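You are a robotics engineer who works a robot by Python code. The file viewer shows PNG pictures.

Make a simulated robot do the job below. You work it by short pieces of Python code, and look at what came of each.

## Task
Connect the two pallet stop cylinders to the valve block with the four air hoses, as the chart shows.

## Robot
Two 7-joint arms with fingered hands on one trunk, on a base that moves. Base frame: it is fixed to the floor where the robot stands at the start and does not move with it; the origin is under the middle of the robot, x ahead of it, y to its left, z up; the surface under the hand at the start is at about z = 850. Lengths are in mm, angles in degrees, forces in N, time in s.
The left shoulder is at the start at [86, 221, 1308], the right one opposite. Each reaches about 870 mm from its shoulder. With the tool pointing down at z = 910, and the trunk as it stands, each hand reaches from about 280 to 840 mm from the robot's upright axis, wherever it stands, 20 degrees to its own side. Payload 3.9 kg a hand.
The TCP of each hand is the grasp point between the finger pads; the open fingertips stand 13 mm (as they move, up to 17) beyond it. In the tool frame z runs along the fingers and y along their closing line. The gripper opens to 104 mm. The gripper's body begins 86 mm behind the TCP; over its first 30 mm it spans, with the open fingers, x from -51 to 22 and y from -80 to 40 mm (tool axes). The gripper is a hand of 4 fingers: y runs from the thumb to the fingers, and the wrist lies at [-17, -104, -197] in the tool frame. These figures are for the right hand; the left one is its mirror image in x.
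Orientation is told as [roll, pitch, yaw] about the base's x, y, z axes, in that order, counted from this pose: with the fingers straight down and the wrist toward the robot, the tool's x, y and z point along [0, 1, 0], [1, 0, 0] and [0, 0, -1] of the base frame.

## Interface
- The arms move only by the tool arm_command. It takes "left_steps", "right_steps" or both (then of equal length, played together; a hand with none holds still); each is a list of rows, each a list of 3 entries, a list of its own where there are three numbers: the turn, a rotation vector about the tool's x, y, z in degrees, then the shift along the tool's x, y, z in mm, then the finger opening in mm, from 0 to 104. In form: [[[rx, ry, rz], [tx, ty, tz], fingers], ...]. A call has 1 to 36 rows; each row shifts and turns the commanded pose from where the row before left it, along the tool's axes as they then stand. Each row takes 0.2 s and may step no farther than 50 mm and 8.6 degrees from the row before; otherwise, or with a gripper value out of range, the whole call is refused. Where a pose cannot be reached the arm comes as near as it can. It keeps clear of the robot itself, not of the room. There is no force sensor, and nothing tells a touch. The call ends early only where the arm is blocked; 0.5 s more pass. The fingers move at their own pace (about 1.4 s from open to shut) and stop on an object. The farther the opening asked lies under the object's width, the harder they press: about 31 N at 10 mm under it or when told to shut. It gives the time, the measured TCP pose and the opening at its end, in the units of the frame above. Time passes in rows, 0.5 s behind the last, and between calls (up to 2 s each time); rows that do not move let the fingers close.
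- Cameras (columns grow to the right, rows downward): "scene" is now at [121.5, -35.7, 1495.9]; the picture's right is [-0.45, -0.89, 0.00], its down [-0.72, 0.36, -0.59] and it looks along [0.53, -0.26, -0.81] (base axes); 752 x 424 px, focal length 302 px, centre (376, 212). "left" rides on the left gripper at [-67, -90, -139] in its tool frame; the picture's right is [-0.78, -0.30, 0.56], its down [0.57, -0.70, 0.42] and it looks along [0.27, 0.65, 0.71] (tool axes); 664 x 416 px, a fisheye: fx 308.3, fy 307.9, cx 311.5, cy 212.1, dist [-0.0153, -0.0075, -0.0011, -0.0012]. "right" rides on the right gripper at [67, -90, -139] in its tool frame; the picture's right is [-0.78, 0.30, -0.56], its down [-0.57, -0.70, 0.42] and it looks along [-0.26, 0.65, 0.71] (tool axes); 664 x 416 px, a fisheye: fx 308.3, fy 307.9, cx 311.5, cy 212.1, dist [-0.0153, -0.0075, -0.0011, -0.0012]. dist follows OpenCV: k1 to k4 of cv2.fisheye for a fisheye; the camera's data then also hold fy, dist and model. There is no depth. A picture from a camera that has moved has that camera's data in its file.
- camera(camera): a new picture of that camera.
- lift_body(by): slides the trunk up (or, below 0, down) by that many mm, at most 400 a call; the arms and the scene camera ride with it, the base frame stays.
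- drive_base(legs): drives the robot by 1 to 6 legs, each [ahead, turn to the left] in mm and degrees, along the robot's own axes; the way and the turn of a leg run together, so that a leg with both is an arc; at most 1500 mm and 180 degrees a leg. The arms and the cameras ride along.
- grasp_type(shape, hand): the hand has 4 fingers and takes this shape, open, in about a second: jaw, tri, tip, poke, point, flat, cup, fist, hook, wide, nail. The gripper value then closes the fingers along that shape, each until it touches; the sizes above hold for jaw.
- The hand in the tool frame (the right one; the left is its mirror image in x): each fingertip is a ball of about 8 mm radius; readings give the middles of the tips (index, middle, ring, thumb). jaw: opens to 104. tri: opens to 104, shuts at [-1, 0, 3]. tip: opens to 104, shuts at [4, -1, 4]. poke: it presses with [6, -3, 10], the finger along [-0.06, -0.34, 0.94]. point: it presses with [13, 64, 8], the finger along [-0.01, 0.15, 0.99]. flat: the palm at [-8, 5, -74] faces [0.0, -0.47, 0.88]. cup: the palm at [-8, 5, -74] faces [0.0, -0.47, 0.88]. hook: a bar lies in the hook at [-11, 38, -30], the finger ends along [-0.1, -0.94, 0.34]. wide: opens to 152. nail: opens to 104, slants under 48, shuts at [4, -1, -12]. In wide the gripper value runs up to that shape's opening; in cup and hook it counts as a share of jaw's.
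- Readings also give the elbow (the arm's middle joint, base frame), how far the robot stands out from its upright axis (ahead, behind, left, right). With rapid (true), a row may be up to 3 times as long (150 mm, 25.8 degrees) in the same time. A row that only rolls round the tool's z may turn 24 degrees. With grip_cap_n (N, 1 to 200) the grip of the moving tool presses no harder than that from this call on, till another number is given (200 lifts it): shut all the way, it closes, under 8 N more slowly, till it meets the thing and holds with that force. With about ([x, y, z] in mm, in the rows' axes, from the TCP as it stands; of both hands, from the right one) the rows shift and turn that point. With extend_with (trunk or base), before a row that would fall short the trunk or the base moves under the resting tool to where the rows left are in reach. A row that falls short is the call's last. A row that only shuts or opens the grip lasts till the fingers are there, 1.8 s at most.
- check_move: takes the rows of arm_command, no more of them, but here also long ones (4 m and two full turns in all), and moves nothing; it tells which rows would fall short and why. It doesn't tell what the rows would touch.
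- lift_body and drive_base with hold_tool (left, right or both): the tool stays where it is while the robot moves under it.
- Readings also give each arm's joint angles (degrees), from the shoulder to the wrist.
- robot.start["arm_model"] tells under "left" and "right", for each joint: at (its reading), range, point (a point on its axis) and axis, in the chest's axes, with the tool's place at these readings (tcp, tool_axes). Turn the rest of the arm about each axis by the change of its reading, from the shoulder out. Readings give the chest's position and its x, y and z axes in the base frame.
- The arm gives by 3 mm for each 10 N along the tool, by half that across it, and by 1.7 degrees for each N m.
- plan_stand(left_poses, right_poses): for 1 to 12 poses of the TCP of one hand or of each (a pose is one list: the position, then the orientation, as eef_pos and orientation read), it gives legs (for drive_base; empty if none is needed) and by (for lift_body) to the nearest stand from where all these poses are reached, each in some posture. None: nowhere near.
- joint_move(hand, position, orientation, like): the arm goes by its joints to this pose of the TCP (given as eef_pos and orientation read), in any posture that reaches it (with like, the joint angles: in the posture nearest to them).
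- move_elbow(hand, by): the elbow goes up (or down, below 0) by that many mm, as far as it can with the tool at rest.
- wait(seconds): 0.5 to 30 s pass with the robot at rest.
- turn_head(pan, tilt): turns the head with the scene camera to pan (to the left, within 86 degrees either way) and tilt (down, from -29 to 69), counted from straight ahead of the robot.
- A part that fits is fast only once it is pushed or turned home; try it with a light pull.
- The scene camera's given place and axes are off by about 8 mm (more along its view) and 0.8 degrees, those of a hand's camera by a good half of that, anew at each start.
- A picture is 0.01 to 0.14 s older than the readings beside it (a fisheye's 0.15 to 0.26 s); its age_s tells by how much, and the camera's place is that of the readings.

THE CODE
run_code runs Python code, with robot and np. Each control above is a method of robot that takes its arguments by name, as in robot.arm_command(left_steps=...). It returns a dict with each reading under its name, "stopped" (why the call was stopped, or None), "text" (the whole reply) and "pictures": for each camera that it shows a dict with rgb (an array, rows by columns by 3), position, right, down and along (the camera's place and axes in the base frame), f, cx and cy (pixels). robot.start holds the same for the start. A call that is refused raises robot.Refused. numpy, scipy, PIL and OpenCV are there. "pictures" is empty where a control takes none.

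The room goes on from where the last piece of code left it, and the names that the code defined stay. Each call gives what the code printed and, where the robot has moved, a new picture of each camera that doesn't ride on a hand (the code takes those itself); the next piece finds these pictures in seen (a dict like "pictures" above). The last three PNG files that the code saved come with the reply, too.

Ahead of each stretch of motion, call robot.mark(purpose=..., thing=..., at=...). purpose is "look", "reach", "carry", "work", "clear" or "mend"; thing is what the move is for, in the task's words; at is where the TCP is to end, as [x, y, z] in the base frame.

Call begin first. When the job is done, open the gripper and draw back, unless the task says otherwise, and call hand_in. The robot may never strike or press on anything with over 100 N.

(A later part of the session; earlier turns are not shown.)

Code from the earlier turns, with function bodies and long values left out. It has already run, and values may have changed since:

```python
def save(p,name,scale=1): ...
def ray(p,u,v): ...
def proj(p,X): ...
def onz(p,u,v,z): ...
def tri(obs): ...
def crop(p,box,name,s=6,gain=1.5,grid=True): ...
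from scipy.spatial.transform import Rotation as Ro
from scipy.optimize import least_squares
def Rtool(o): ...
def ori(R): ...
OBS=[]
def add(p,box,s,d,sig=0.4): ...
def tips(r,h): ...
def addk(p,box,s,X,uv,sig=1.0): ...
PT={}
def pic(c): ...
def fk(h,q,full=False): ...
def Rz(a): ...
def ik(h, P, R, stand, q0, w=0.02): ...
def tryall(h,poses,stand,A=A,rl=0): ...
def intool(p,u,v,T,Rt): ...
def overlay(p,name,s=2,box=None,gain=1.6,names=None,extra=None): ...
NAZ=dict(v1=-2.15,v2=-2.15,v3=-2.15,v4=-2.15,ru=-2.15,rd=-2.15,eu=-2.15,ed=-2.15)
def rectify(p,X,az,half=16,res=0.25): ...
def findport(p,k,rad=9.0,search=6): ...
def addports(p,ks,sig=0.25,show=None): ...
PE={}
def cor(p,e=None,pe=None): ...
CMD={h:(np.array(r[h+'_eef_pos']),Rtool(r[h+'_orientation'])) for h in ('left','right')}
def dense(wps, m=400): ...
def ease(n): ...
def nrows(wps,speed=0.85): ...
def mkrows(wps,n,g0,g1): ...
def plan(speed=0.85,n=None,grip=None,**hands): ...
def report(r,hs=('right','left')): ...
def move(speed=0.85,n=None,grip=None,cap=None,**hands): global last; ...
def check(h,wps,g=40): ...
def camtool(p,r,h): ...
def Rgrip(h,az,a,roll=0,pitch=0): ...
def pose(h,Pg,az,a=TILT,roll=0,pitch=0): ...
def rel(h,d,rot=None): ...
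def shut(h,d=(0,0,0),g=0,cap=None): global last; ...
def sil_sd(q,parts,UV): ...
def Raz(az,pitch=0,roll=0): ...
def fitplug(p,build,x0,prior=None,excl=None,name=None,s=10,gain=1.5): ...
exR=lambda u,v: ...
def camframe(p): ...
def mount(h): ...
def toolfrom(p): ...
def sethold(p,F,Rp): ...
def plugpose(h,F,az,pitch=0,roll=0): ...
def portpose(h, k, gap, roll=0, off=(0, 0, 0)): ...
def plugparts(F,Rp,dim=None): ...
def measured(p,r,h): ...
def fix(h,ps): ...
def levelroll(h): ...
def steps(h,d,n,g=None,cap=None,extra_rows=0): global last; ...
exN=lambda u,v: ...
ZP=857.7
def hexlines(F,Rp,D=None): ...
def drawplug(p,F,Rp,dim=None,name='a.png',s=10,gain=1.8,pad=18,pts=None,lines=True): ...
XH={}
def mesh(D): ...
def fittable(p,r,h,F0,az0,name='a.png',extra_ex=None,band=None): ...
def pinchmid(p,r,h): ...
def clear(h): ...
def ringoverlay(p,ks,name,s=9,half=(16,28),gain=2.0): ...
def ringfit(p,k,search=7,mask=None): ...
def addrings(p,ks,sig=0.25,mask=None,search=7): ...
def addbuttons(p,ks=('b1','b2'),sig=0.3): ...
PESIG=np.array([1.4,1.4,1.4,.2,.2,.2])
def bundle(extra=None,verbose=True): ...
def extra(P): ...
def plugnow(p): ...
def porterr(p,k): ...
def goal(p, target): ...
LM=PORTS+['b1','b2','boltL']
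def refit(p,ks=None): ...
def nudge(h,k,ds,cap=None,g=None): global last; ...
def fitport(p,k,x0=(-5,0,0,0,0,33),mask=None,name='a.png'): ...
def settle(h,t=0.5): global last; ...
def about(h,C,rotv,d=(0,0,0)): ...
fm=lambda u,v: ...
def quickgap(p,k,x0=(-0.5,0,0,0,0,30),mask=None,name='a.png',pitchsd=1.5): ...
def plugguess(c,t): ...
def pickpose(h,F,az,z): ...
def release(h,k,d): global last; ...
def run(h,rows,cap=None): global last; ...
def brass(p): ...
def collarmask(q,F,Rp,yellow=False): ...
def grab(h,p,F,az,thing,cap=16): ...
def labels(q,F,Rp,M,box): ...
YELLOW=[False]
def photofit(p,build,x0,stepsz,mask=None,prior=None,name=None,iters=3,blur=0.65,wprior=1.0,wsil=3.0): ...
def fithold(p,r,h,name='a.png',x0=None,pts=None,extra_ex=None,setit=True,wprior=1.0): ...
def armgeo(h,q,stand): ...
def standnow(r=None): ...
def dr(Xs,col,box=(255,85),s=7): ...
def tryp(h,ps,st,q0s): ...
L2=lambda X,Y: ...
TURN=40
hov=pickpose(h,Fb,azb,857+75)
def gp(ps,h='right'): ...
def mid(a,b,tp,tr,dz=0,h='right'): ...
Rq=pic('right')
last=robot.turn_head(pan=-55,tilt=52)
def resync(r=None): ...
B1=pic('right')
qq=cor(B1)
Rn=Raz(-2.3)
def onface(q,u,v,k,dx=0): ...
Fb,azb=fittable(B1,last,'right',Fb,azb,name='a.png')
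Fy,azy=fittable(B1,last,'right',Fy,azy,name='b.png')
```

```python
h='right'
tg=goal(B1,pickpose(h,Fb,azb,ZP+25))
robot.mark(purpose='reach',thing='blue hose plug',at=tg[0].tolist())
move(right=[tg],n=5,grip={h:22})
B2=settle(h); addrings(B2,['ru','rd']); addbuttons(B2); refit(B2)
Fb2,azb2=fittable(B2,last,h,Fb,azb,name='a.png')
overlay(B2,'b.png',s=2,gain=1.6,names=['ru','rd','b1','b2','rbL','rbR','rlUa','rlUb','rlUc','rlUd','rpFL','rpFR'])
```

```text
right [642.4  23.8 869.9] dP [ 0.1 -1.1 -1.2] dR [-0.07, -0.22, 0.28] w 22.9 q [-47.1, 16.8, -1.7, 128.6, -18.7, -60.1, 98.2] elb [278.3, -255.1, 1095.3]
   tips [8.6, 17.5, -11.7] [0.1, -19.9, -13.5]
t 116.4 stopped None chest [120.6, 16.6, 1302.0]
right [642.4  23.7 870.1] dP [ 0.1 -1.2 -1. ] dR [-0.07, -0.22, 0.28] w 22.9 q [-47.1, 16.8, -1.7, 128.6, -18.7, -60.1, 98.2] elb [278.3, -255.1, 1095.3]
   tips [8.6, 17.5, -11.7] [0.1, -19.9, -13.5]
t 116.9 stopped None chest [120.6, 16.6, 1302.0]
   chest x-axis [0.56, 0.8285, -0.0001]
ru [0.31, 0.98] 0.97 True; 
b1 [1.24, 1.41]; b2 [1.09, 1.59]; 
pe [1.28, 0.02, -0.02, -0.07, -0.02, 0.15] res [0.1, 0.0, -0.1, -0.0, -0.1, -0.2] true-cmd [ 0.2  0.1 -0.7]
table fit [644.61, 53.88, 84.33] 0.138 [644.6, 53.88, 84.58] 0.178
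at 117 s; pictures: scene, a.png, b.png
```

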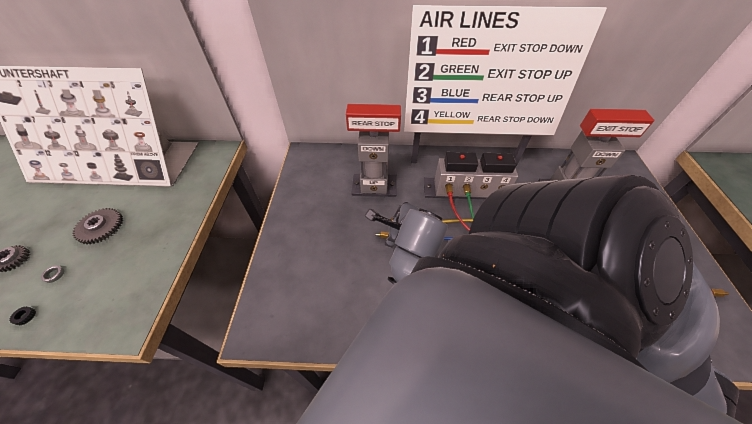

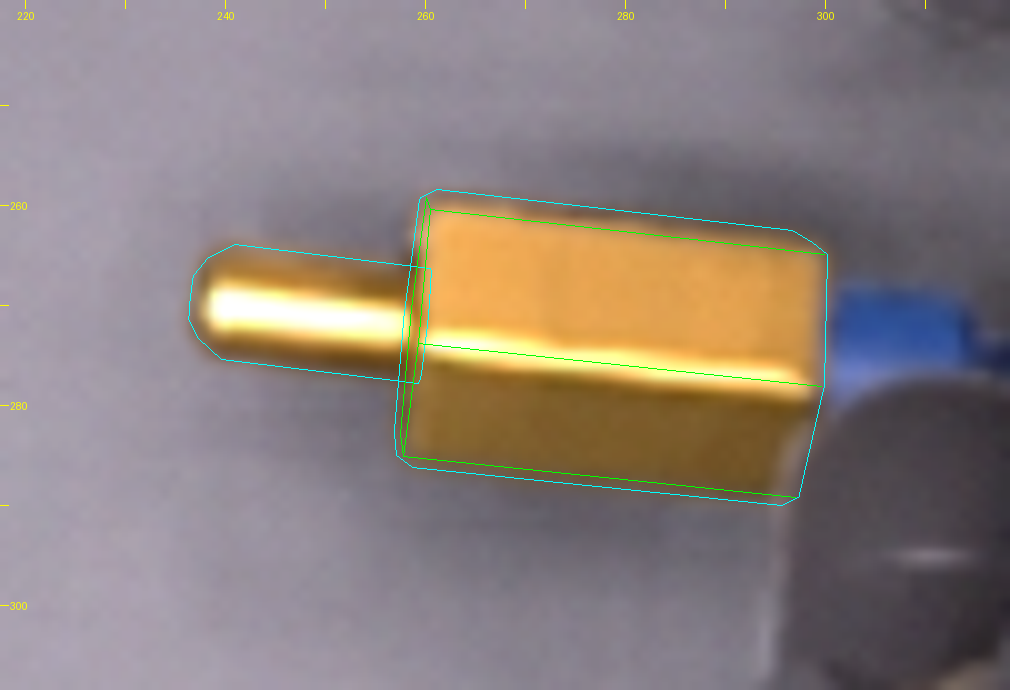

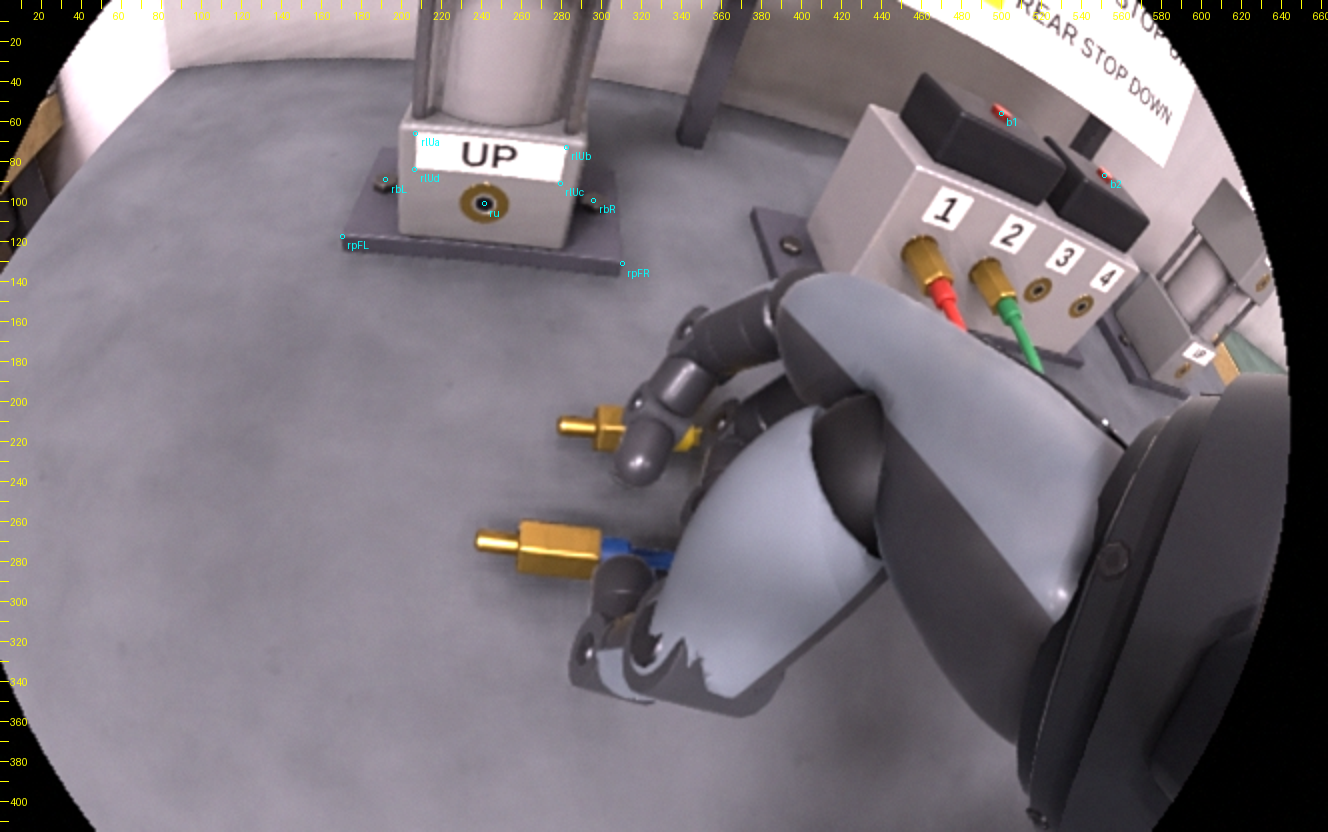

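```python
grab(h,B2,Fb2,azb2,'blue hose plug')
B3=settle(h); addrings(B3,['ru','v3','v4']); addbuttons(B3); refit(B3)
x,F,Rp=fithold(B3,last,h,'a.png',x0=XH[h].copy()); print(F); clear(h)
crop(B2,(160,45,325,150),'b.png',s=8,gain=1.8)
crop(B3,(160,35,325,140),'c.png',s=8,gain=1.8)
```

```text
right [641.2  24.9 845.2] dP [-1.7 -0.3  0.5] dR [-0.11, -0.15, -0.26] w 8.8 q [-46.1, 16.4, -2.6, 123.7, -20.5, -56.4, 99.9] elb [279.5, -251.7, 1093.0]
   tips [8.1, 8.4, -13.0] [0.0, -14.0, -15.3]
t 119.3 stopped None chest [120.5, 16.7, 1301.8]
right [643.8  25.9 859.1] dP [0.9 0.7 0.4] dR [-0.11, -0.15, -0.26] w 4.0 q [-46.7, 16.8, -2.0, 126.3, -19.2, -58.2, 98.7] elb [278.9, -253.7, 1093.9]
   tips [8.2, 7.1, -12.1] [-1.4, -13.0, -13.2]
t 120.6 stopped None chest [120.6, 16.5, 1301.8]
right [643.9  26.  859.1] dP [1.  0.8 0.4] dR [-0.11, -0.15, -0.26] w 4.0 q [-46.7, 16.8, -2.0, 126.3, -19.2, -58.2, 98.7] elb [278.9, -253.7, 1093.9]
   tips [8.2, 7.1, -12.1] [-1.4, -13.0, -13.2]
t 121.1 stopped None chest [120.7, 16.6, 1301.8]
   chest x-axis [0.56, 0.8285, 0.0]
ru [2.15, 0.06] 0.97 True; v3 [1.72, 0.42] 0.95 True; v4 [1.32, 0.53] 0.92 True; 
b1 [1.57, 1.02]; b2 [1.24, 0.8]; 
pe [0.16, 1.14, -0.3, 0.05, -0.02, 0.13] res [0.2, 0.2, -1.1, 0.7, -0.1, 0.2, 0.4, -1.2, 0.4, -0.4] true-cmd [ 1.  -0.  -1.4]
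hold [30.21, 3.64, -2.25, 5.55, 3.49, 0.65] 0.181 prior [-1.63, -2.39]
[641.8  55.4 868.2]
thumb IP [-12.6  35.   26.5] MP [-15.7  39.2  52.6] cam [ 19.7  59.8 151.5]
at 121 s; pictures: scene, a.png, b.png, c.png
```

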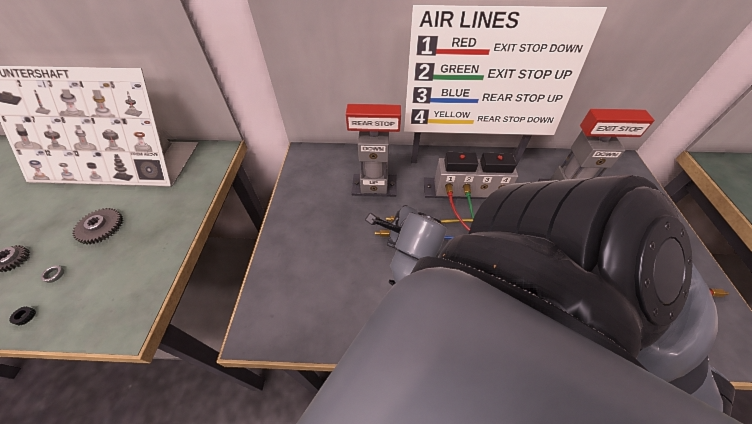

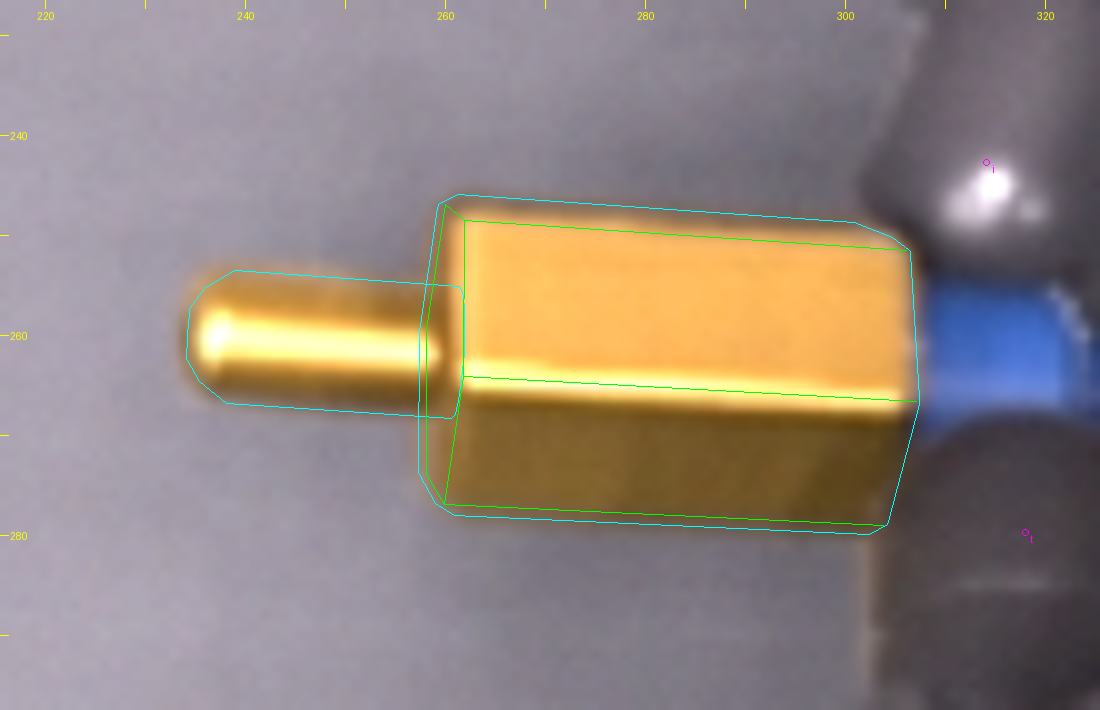

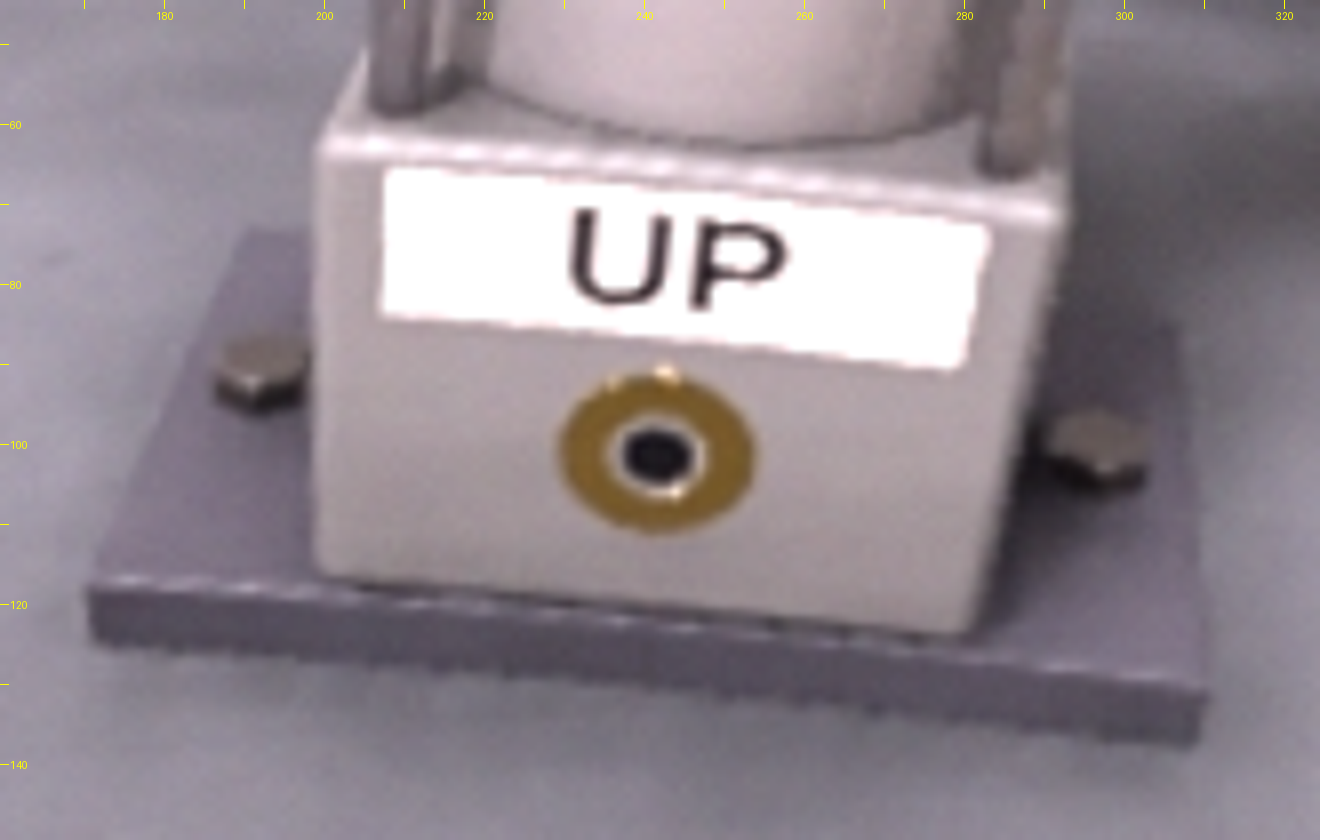

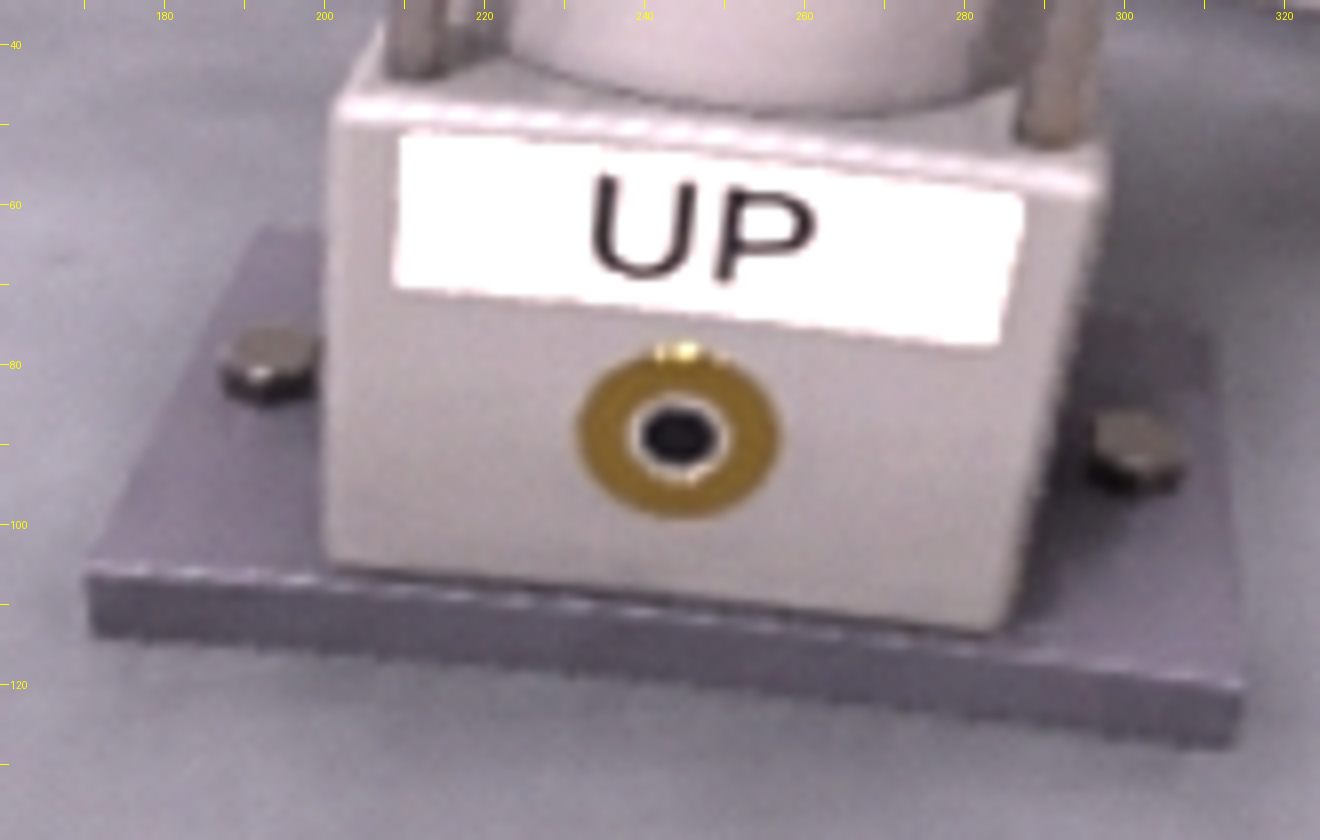

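```python
add(B2,(160,45),8,dict(rbL=(262,360),rbR=(1096,437),rlUa=(386,168),rlUb=(990,227),rlUc=(961,371),rlUd=(381,316)),0.3)
add(B2,(160,45),8,dict(rpFL=(85,579),rpFR=(1209,693),rcFL=(318,137),rcFR=(1069,208)),0.5)
add(B3,(160,35),8,dict(rbL=(270,350),rbR=(1136,440),rlUa=(401,133),rlUb=(1025,197),rlUc=(998,346),rlUd=(393,286)),0.3)
add(B3,(160,35),8,dict(rpFL=(85,569),rpFR=(1244,684),rcFL=(334,101),rcFR=(1105,180)),0.5)
src=[k for k,v in globals().items() if callable(v) and k.lower().startswith(('ex','con','geo'))]; print(src)
ROLL=-12
a0=CMD[h]; a1=(a0[0]+[0,0,22],a0[1])
ap=goal(B3,portpose(h,'ru',70,ROLL,off=(0,0,8)))
fin=goal(B3,portpose(h,'ru',-10,ROLL))
m_=mid(a1,ap,.5,.5,8)
check(h,[a1,m_,ap,fin],0)
```

```text
['extra', 'ConvexHull', 'exR', 'exN', 'exc']
right hand would fall short: row 3 (row 3: the arm would meet the robot's body; short by 5.0 mm and 9.0 degrees; another posture of the arm reaches the last pose; with extend_with the robot looks for a place from which the rows are in reach)
right fingertips at the last pose, as now bent (base frame): [[757.0, 62.0, 888.0], [732.0, 88.0, 922.0], [715.0, 100.0, 921.0], [758.0, 84.0, 884.0]]
at 121 s; pictures: scene
```

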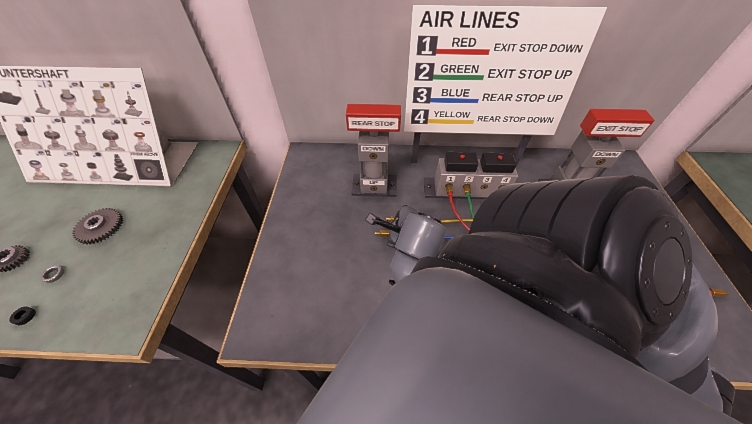

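```python
def apose(h,k,gap,yaw,roll,off=(0,0,0)):
    # plug tip aims at the port's axis, gap before the face, still turned by yaw
    Rn=Raz(NAZ[k]); return plugpose(h,PT[k]-Rn[:,0]*gap+Rn@np.array(off,float),NAZ[k]+yaw,0,roll)
for ROLL in (-12,-18):
  for gap,yaw in [(50,16),(45,22)]:
    ap=goal(B3,apose(h,'ru',gap,yaw,ROLL,(0,-3,6))); pr=goal(B3,portpose(h,'ru',17,ROLL)); fin=goal(B3,portpose(h,'ru',-10,ROLL))
    m_=mid(a1,ap,.55,.45,8); print(ROLL,gap,yaw,'cam',Raz(-2.15).T@(ap[0]+ap[1]@[67,-90,-139]-PT['ru']))
    check(h,[a1,m_,ap,pr,fin],0)
```

```text
-12 50 16 cam [-54.4  87.2 143. ]
every row is in reach
right fingertips at the last pose, as now bent (base frame): [[757.0, 62.0, 888.0], [732.0, 88.0, 922.0], [715.0, 100.0, 921.0], [758.0, 84.0, 883.0]]
-12 45 22 cam [-58.8  86.4 143. ]
every row is in reach
right fingertips at the last pose, as now bent (base frame): [[757.0, 62.0, 888.0], [732.0, 88.0, 922.0], [715.0, 100.0, 921.0], [758.0, 84.0, 883.0]]
-18 50 16 cam [-58.2 100.4 133.1]
every row is in reach
right fingertips at the last pose, as now bent (base frame): [[757.0, 63.0, 889.0], [732.0, 92.0, 920.0], [715.0, 104.0, 918.0], [758.0, 84.0, 882.0]]
-18 45 22 cam [-63.9  99.1 133.1]
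every row is in reach
right fingertips at the last pose, as now bent (base frame): [[757.0, 63.0, 889.0], [732.0, 92.0, 920.0], [715.0, 104.0, 918.0], [758.0, 84.0, 882.0]]
at 121 s; pictures: scene
```

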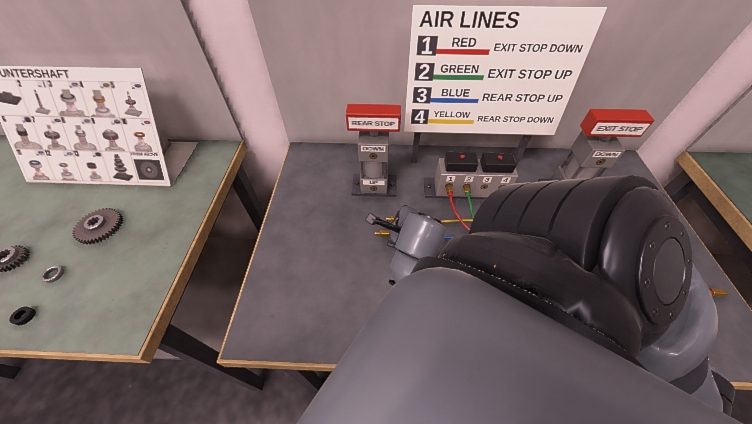

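```python
ROLL=-12
ap=goal(B3,apose(h,'ru',45,16,ROLL,(0,-2,4))); m_=mid(a1,ap,.55,.45,8)
robot.mark(purpose='carry',thing='blue hose plug to the rear stop UP port',at=ap[0].tolist())
move(right=[a1,m_,ap],speed=0.6)
B4=settle(h); addrings(B4,['ru','rd']); addbuttons(B4); refit(B4)
overlay(B4,'b.png',s=2,gain=1.6,names=['ru','rd','b1','b2','rbL','rbR','rlUa','rlUb','rlUc','rlUd','rpFL','rpFR','rcFL','rcFR'])
x,F,Rp=fithold(B4,last,h,'a.png',x0=XH[h].copy())
```

```text
right [703.9  61.2 877.2] dP [ 0.5  0.4 -0.5] dR [0.07, -0.06, 0.13] w 3.7 q [2.2, -0.7, 11.0, 90.9, -44.3, -114.6, 140.8] elb [369.3, -15.3, 1013.0]
   tips [8.2, 7.1, -12.1] [-1.4, -13.0, -13.2]
t 125.5 stopped None chest [120.5, 16.6, 1302.3]
right [703.9  61.1 877.3] dP [ 0.5  0.3 -0.4] dR [0.07, -0.06, 0.13] w 3.7 q [2.2, -0.7, 10.9, 91.0, -44.3, -114.6, 140.8] elb [369.3, -15.3, 1013.0]
   tips [8.2, 7.1, -12.1] [-1.4, -13.0, -13.2]
t 126.0 stopped None chest [120.6, 16.7, 1302.2]
   chest x-axis [0.56, 0.8285, -0.0001]
ru [2.49, 0.9] 0.95 True; rd [4.32, 0.04] 0.97 True; 

pe [1.59, -0.06, -0.22, -0.05, 0.01, 0.04] res [0.1, -0.1, -0.1, 0.0] true-cmd [ 0.4 -0.9 -2. ]
hold [30.37, 4.19, -1.21, 6.04, 2.72, 2.81] 0.247 prior [-2.31, -1.44]
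at 126 s; pictures: scene, b.png, a.png
```

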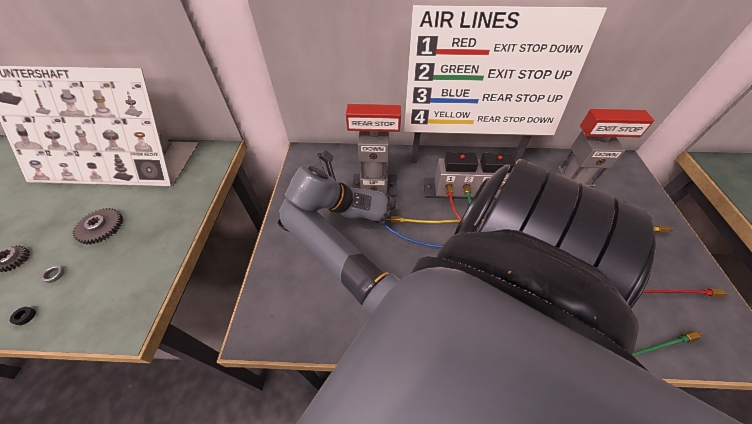

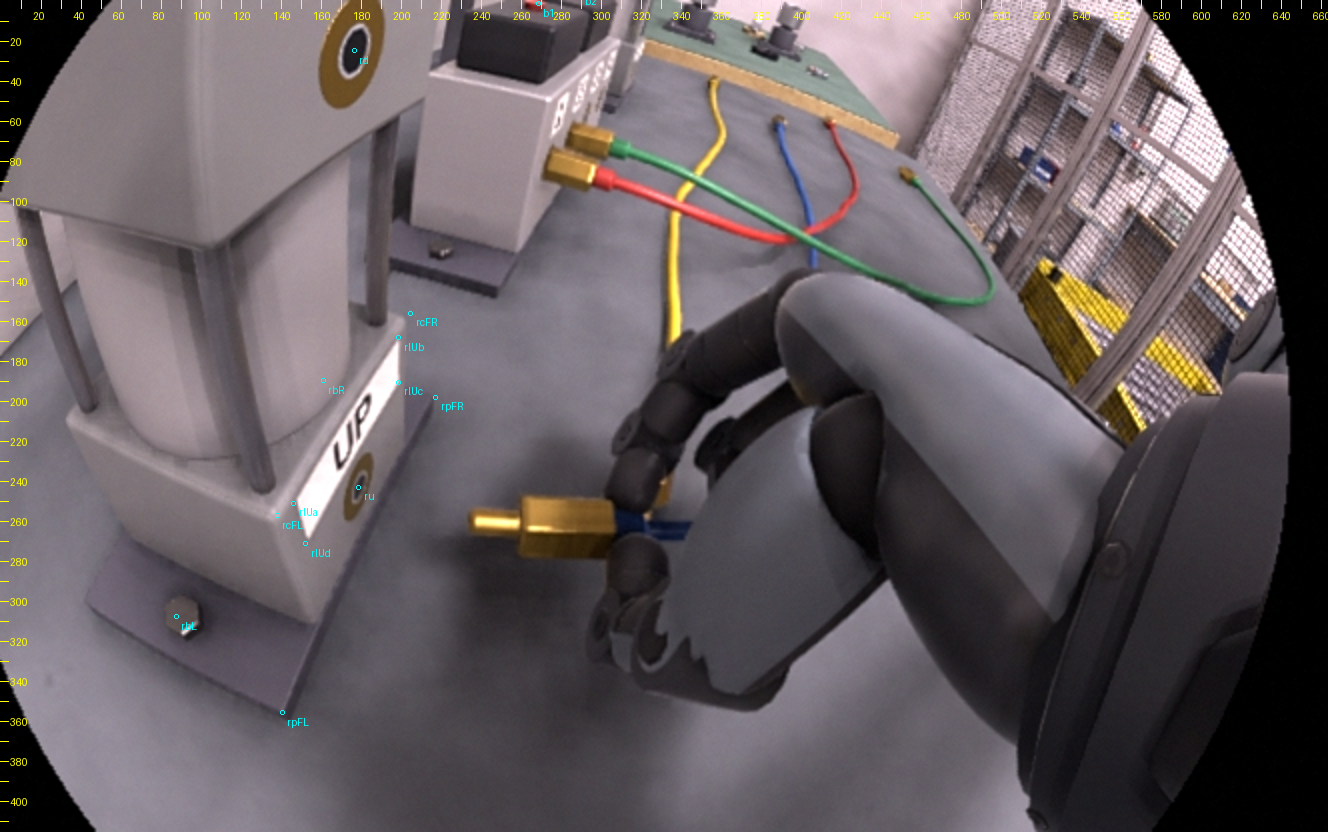

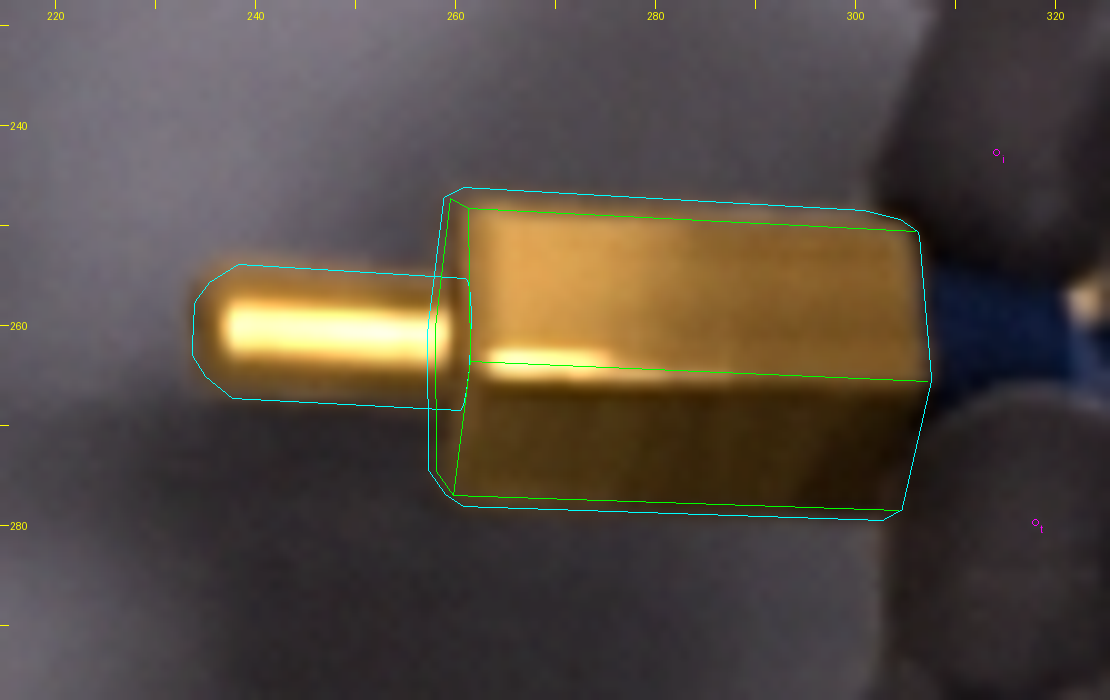

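```python
crop(B4,(30,235,190,370),'a.png',s=8,gain=2.0)
crop(B4,(120,145,230,285),'b.png',s=8,gain=1.6)
crop(B4,(0,80,130,230),'c.png',s=7,gain=1.8)
```

```text
at 126 s; pictures: a.png, b.png, c.png
```

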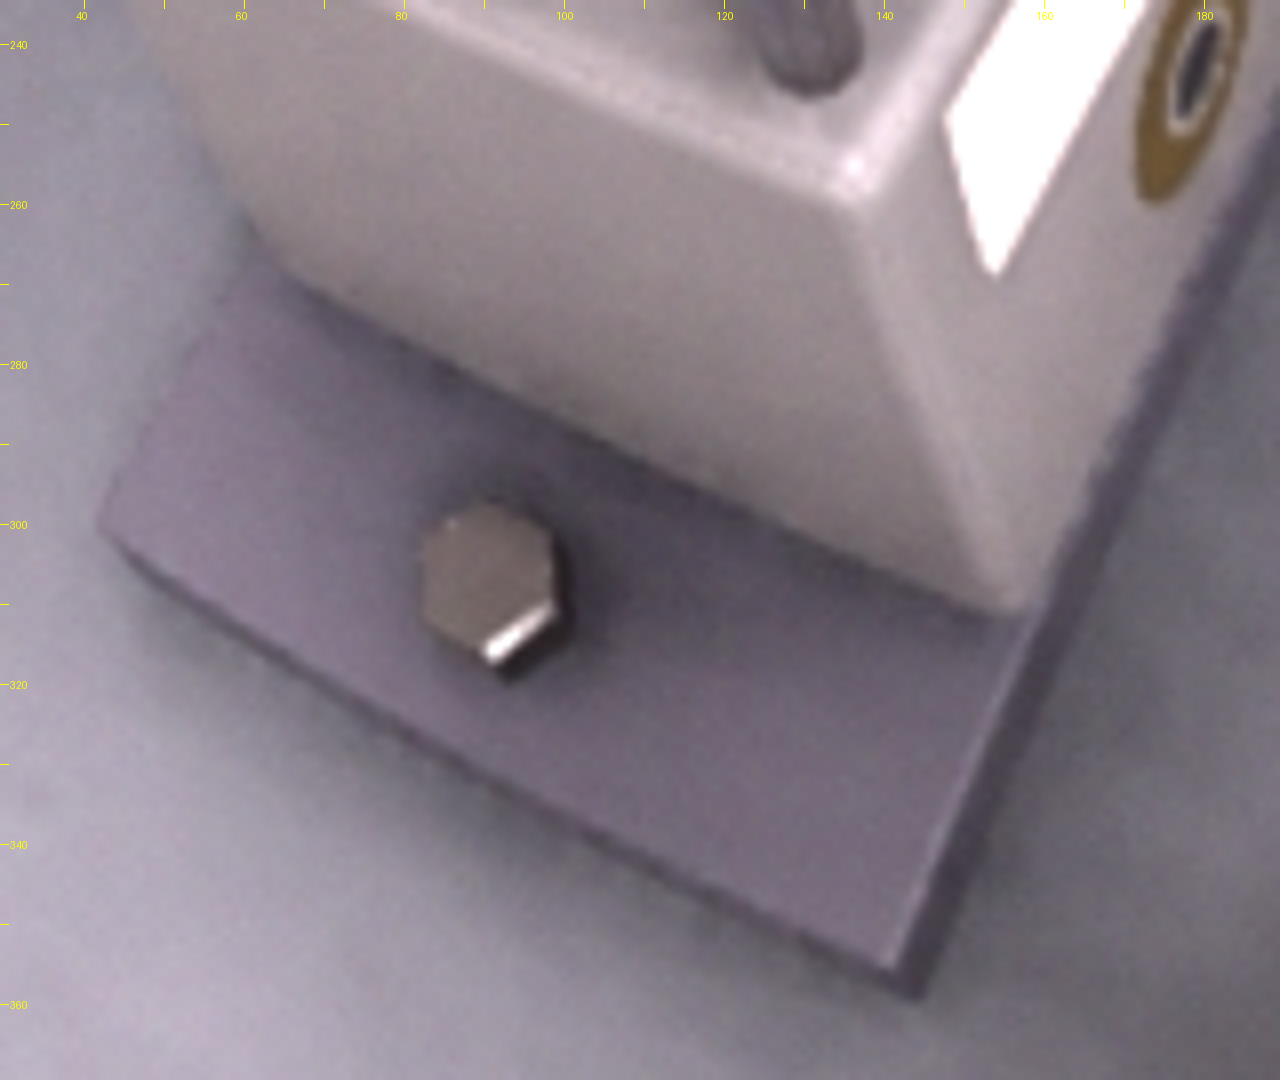

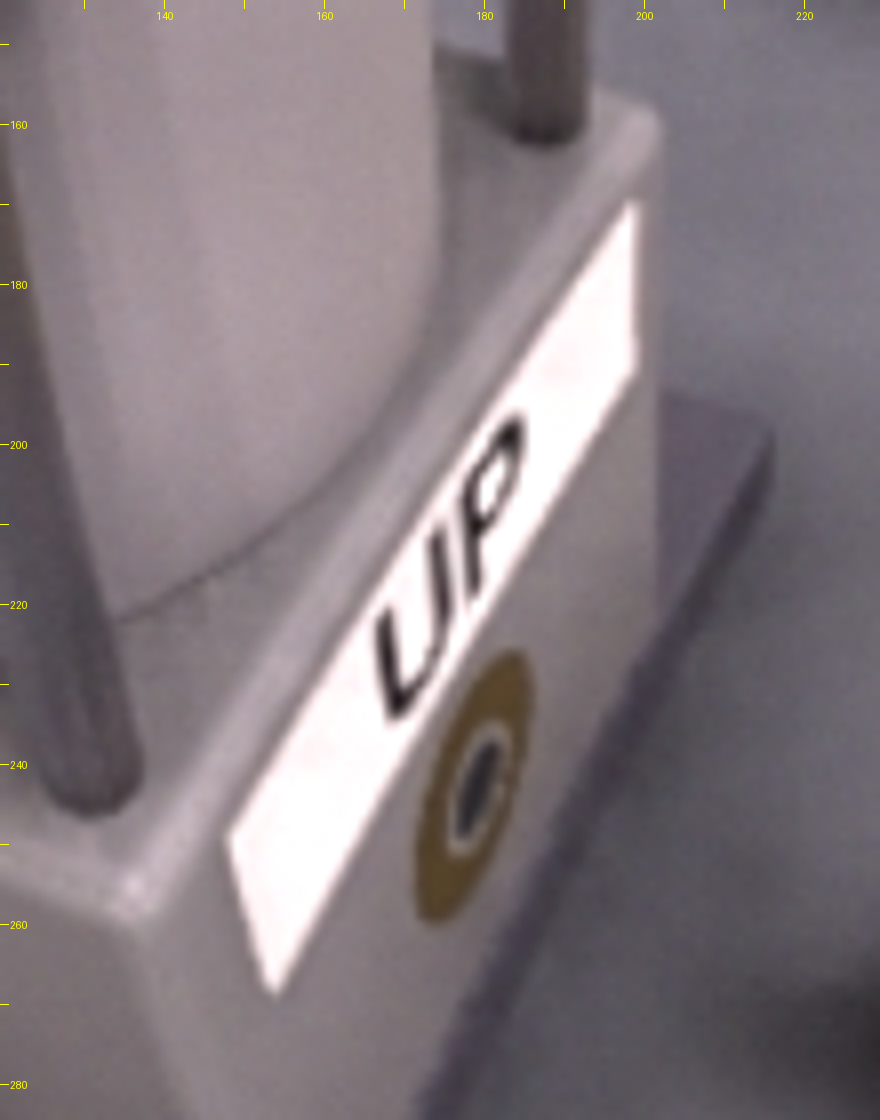

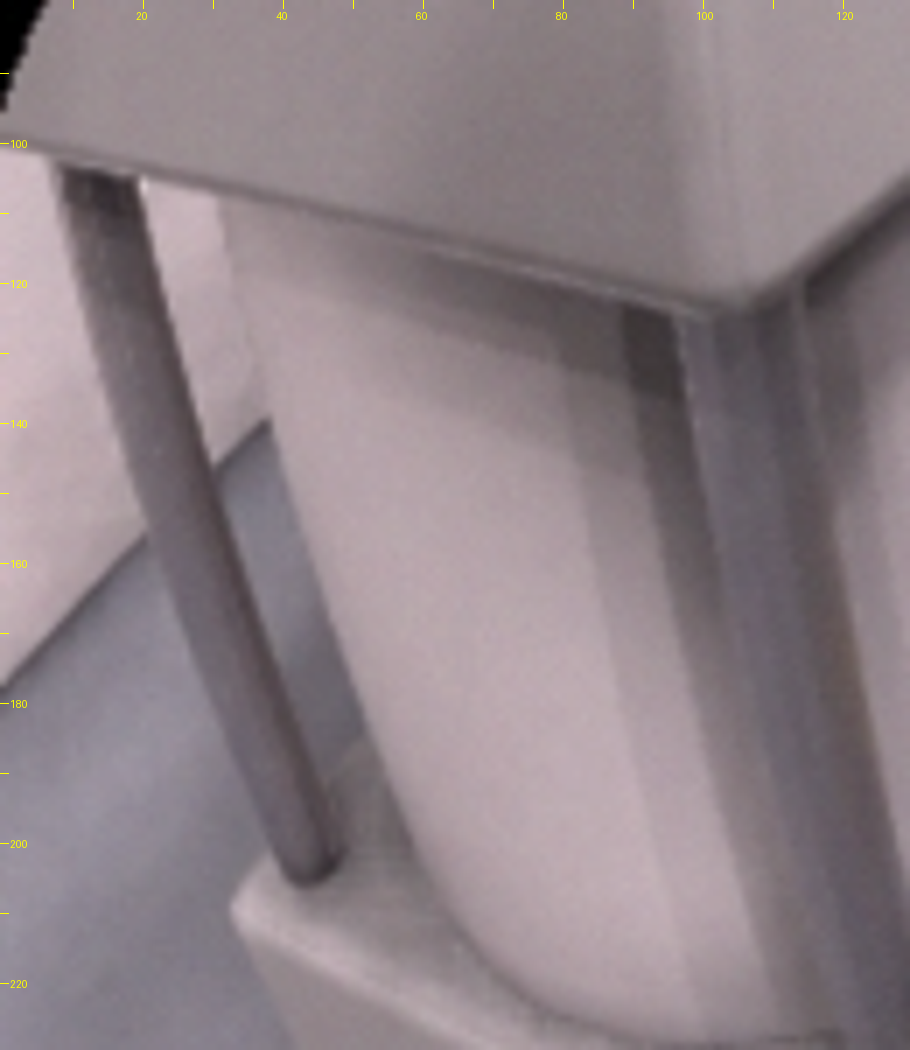

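```python
for i,o in enumerate(OBS):
    if any(o[0] is p for p in (B1,B2,B3)) and o[1] in('rpFL','rpFR'): OBS[i]=(o[0],o[1].replace('rp','rq'))+o[2:]
OBS[:]=[o for o in OBS if o[1] not in('rcFL','rcFR','ruFL','ruFR') or not any(o[0] is p for p in (B1,B2,B3))]
add(B4,(30,235),8,dict(rbL=(489,581)),0.25)
add(B4,(30,235),8,dict(rqFL=(897,972),rqBL=(94,522)),0.5)
add(B4,(120,145),8,dict(rlUa=(227,838),rlUb=(637,196),rlUc=(636,370),rlUd=(274,999)),0.45)
add(B4,(120,145),8,dict(rqFR=(775,418)),0.6)
CY=dict(dz=114.1,xl=0.3,wl=28.6,la=30.8,lb=14.3,xb=38,yb=50,zb=-19,xq=0.5,wq=62,zq=-23,xq2=76)
def cylpts(c,x0,y0,z0,az,M):
    R=Raz(az); O=np.array([x0,y0,z0]); D={'u':(0,0,0),'d':(0,0,M['dz']),
     'lUa':(M['xl'],M['wl'],M['la']),'lUb':(M['xl'],-M['wl'],M['la']),'lUc':(M['xl'],-M['wl'],M['lb']),'lUd':(M['xl'],M['wl'],M['lb']),
     'lDa':(M['xl'],M['wl'],M['la']+M['dz']),'lDb':(M['xl'],-M['wl'],M['la']+M['dz']),'lDc':(M['xl'],-M['wl'],M['lb']+M['dz']),'lDd':(M['xl'],M['wl'],M['lb']+M['dz']),
     'bL':(M['xb'],M['yb'],M['zb']),'bR':(M['xb'],-M['yb'],M['zb']),
     'qFL':(M['xq'],M['wq'],M['zq']),'qFR':(M['xq'],-M['wq'],M['zq']),'qBL':(M['xq2'],M['wq'],M['zq']),'qBR':(M['xq2'],-M['wq'],M['zq'])}
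    return {c+k:O+R@np.array(v,float) for k,v in D.items()}
def fitcyl(c,pics,freeM=True,others=('v1','v2','v3','v4','b1','b2','boltL','eu','ed','ru','rd')):
    ks=list(CY); x0=np.r_[PT[c+'u'],NAZ[c+'u'],[CY[k] for k in ks],np.concatenate([PE.get(id(p),np.zeros(6)) for p in pics])]; n=4+len(ks)
    def f(x,lab=False):
        D=cylpts(c,*x[:4],dict(zip(ks,x[4:n]))); r=[]; L=[]
        for j,p in enumerate(pics):
            pe=x[n+6*j:n+6*j+6]; ob=[o for o in OBS if o[0] is p and (o[1] in D or o[1] in others)]
            X=np.array([D.get(o[1],PT.get(o[1])) for o in ob]); uv=np.array([o[2:4] for o in ob]); s=np.array([o[4] if o[1] in D else 0.6 for o in ob])[:,None]
            e=(proj(cor(p,None,pe),X)-uv); r+=[(e/s).ravel(),pe/PESIG]; L.append({o[1]:np.round(a,1).tolist() for o,a in zip(ob,e)})
        r.append((x[4:n]-x0[4:n])/(3 if freeM else .02)); r.append((x[:3]-x0[:3])/[1,1,.4]); r.append([(x[3]+2.15)/1.5])
        return L if lab else np.concatenate(r)
    s=least_squares(f,x0,loss='soft_l1',f_scale=2); x=s.x; sd=np.sqrt(np.diag(np.linalg.inv(s.jac.T@s.jac)))
    CY.update(zip(ks,x[4:n])); PT.update(cylpts(c,*x[:4],CY)); NAZ[c+'u']=NAZ[c+'d']=x[3]
    for j,p in enumerate(pics): PE[id(p)]=x[n+6*j:n+6*j+6]; print('pe',np.round(PE[id(p)],2).tolist(),f(x,True)[j])
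    print(np.round(x[:4],2).tolist(),np.round(sd[:4],2).tolist(),{k:round(float(v),1) for k,v in CY.items()})
fitcyl('r',[B1,B2,B3,B4])
LM+=[k for k in cylpts('r',0,0,0,0,CY) if k not in LM]
print('true-cmd',toolfrom(B4)[0]-CMD[h][0])
x,F,Rp=fithold(B4,last,h,None,x0=XH[h].copy()); porterr(B4,'ru')
```

```text
pe [1.54, 1.01, -0.12, -0.04, -0.01, 0.03] {'ru': [-0.0, -0.1], 'rd': [-0.0, 0.0], 'v4': [-0.6, 0.4], 'ed': [-0.5, 0.4], 'b1': [0.1, -0.2], 'b2': [-0.1, 0.1], 'rbL': [0.1, 0.4], 'rbR': [0.5, 0.0], 'rlUa': [0.2, -0.0], 'rlUb': [0.3, 0.2], 'rlUc': [-0.3, -0.1], 'rlUd': [0.2, 0.1], 'rqFL': [-0.5, 0.0], 'rqFR': [-0.2, -1.1], 'rlDd': [-0.1, -0.2], 'rlDc': [-0.2, -0.1]}
pe [1.37, 0.47, -0.38, -0.19, 0.02, 0.09] {'ru': [-0.1, -0.0], 'b1': [-0.1, -0.1], 'b2': [-0.2, -0.1], 'rbL': [0.1, -0.1], 'rbR': [0.5, 0.3], 'rlUa': [-0.0, 0.1], 'rlUb': [-0.1, 0.1], 'rlUc': [-0.1, -0.1], 'rlUd': [0.1, -0.1], 'rqFL': [-0.1, 0.5], 'rqFR': [-0.2, -1.0]}
pe [0.28, 1.23, -0.67, -0.04, 0.02, 0.12] {'ru': [-0.1, -0.1], 'v3': [-0.3, 0.1], 'v4': [-0.1, 0.0], 'b1': [0.3, -0.5], 'b2': [0.2, -0.2], 'rbL': [0.2, 0.0], 'rbR': [-0.1, -0.1], 'rlUa': [0.0, -0.1], 'rlUb': [0.2, 0.0], 'rlUc': [-0.5, 0.2], 'rlUd': [0.2, -0.0], 'rqFL': [-0.3, 0.2], 'rqFR': [0.3, 0.1]}
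pe [0.38, 0.5, -0.05, -0.18, -0.08, 0.1] {'ru': [0.0, -0.1], 'rd': [-0.0, 0.0], 'rbL': [-0.0, -0.2], 'rqFL': [0.3, -0.3], 'rqBL': [-0.2, 0.4], 'rlUa': [0.0, 0.3], 'rlUb': [0.1, -0.9], 'rlUc': [-0.1, -0.3], 'rlUd': [-0.2, 0.9], 'rqFR': [-0.1, 0.6]}
[777.65, 71.82, 881.12, -1.63] [0.62, 0.48, 0.36, 0.13] {'dz': 114.4, 'xl': -0.4, 'wl': 28.5, 'la': 31.4, 'lb': 14.7, 'xb': 38.4, 'yb': 50.1, 'zb': -17.8, 'xq': 0.0, 'wq': 61.8, 'zq': -22.2, 'xq2': 76.2}
true-cmd [-0.4 -0.7 -1.6]
hold [30.38, 4.26, -1.06, 6.19, 2.83, 2.78] 0.247 prior [-2.3, -1.38]
front [-45.7  -1.2   4.9] tip [-32.94, 2.51, 4.72] yaw 16.3 pitch -0.6
at 126 s; pictures: none, as the robot has not moved
```

```python
pr=goal(B4,portpose(h,'ru',17,ROLL)); fin=goal(B4,portpose(h,'ru',-10,ROLL))
m_=mid(CMD[h],pr,.6,.65)
check(h,[m_,pr,fin],0)
print('cam at home',Raz(-1.6).T@(fin[0]+fin[1]@[67,-90,-139]-PT['ru']))
robot.mark(purpose='carry',thing='blue hose plug to the rear stop UP port',at=pr[0].tolist())
move(right=[m_,pr],n=6)
B5=settle(h)
overlay(B5,'b.png',s=2,gain=1.6,names=['ru','rd','rbL','rqFL','rqBL','rqFR','boltL'])
x,F,Rp=fithold(B5,last,h,'a.png',x0=XH[h].copy(),pts={'ru':PT['ru']},extra_ex=lambda u,v:u<250,setit=False); porterr(B5,'ru')
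crop(B5,(100,270,260,400),'c.png',s=8,gain=2.0)
```

```text
every row is in reach
right fingertips at the last pose, as now bent (base frame): [[757.0, 62.0, 886.0], [732.0, 88.0, 920.0], [715.0, 100.0, 919.0], [758.0, 83.0, 882.0]]
cam at home [ 31.6  87.5 136. ]
right [730.5  69.5 870.4] dP [ 0.5 -0.3 -2.1] dR [-0.0, -0.0, -0.29] w 3.8 q [18.3, -3.1, 27.6, 74.0, -50.1, -115.9, 149.6] elb [402.0, 50.7, 1035.1]
   tips [8.2, 7.1, -12.1] [-1.4, -13.0, -13.2]
t 127.8 stopped None chest [120.6, 16.6, 1301.7]
right [730.5  69.3 870.4] dP [ 0.5 -0.5 -2.1] dR [-0.0, -0.0, -0.29] w 3.8 q [18.3, -3.1, 27.6, 74.0, -50.1, -115.9, 149.6] elb [402.0, 50.7, 1035.1]
   tips [8.2, 7.1, -12.1] [-1.4, -13.0, -13.2]
t 128.3 stopped None chest [120.6, 16.6, 1301.7]
   chest x-axis [0.56, 0.8285, -0.0001]
hold [30.3, 4.2, -1.97, 6.27, 2.65, 3.9] 0.263 prior [-2.03, -1.91]
front [-18.1  -0.1  -0.1] tip [-4.83, -0.23, -0.11] yaw -0.5 pitch -0.1
at 128 s; pictures: scene, b.png, a.png, c.png
```

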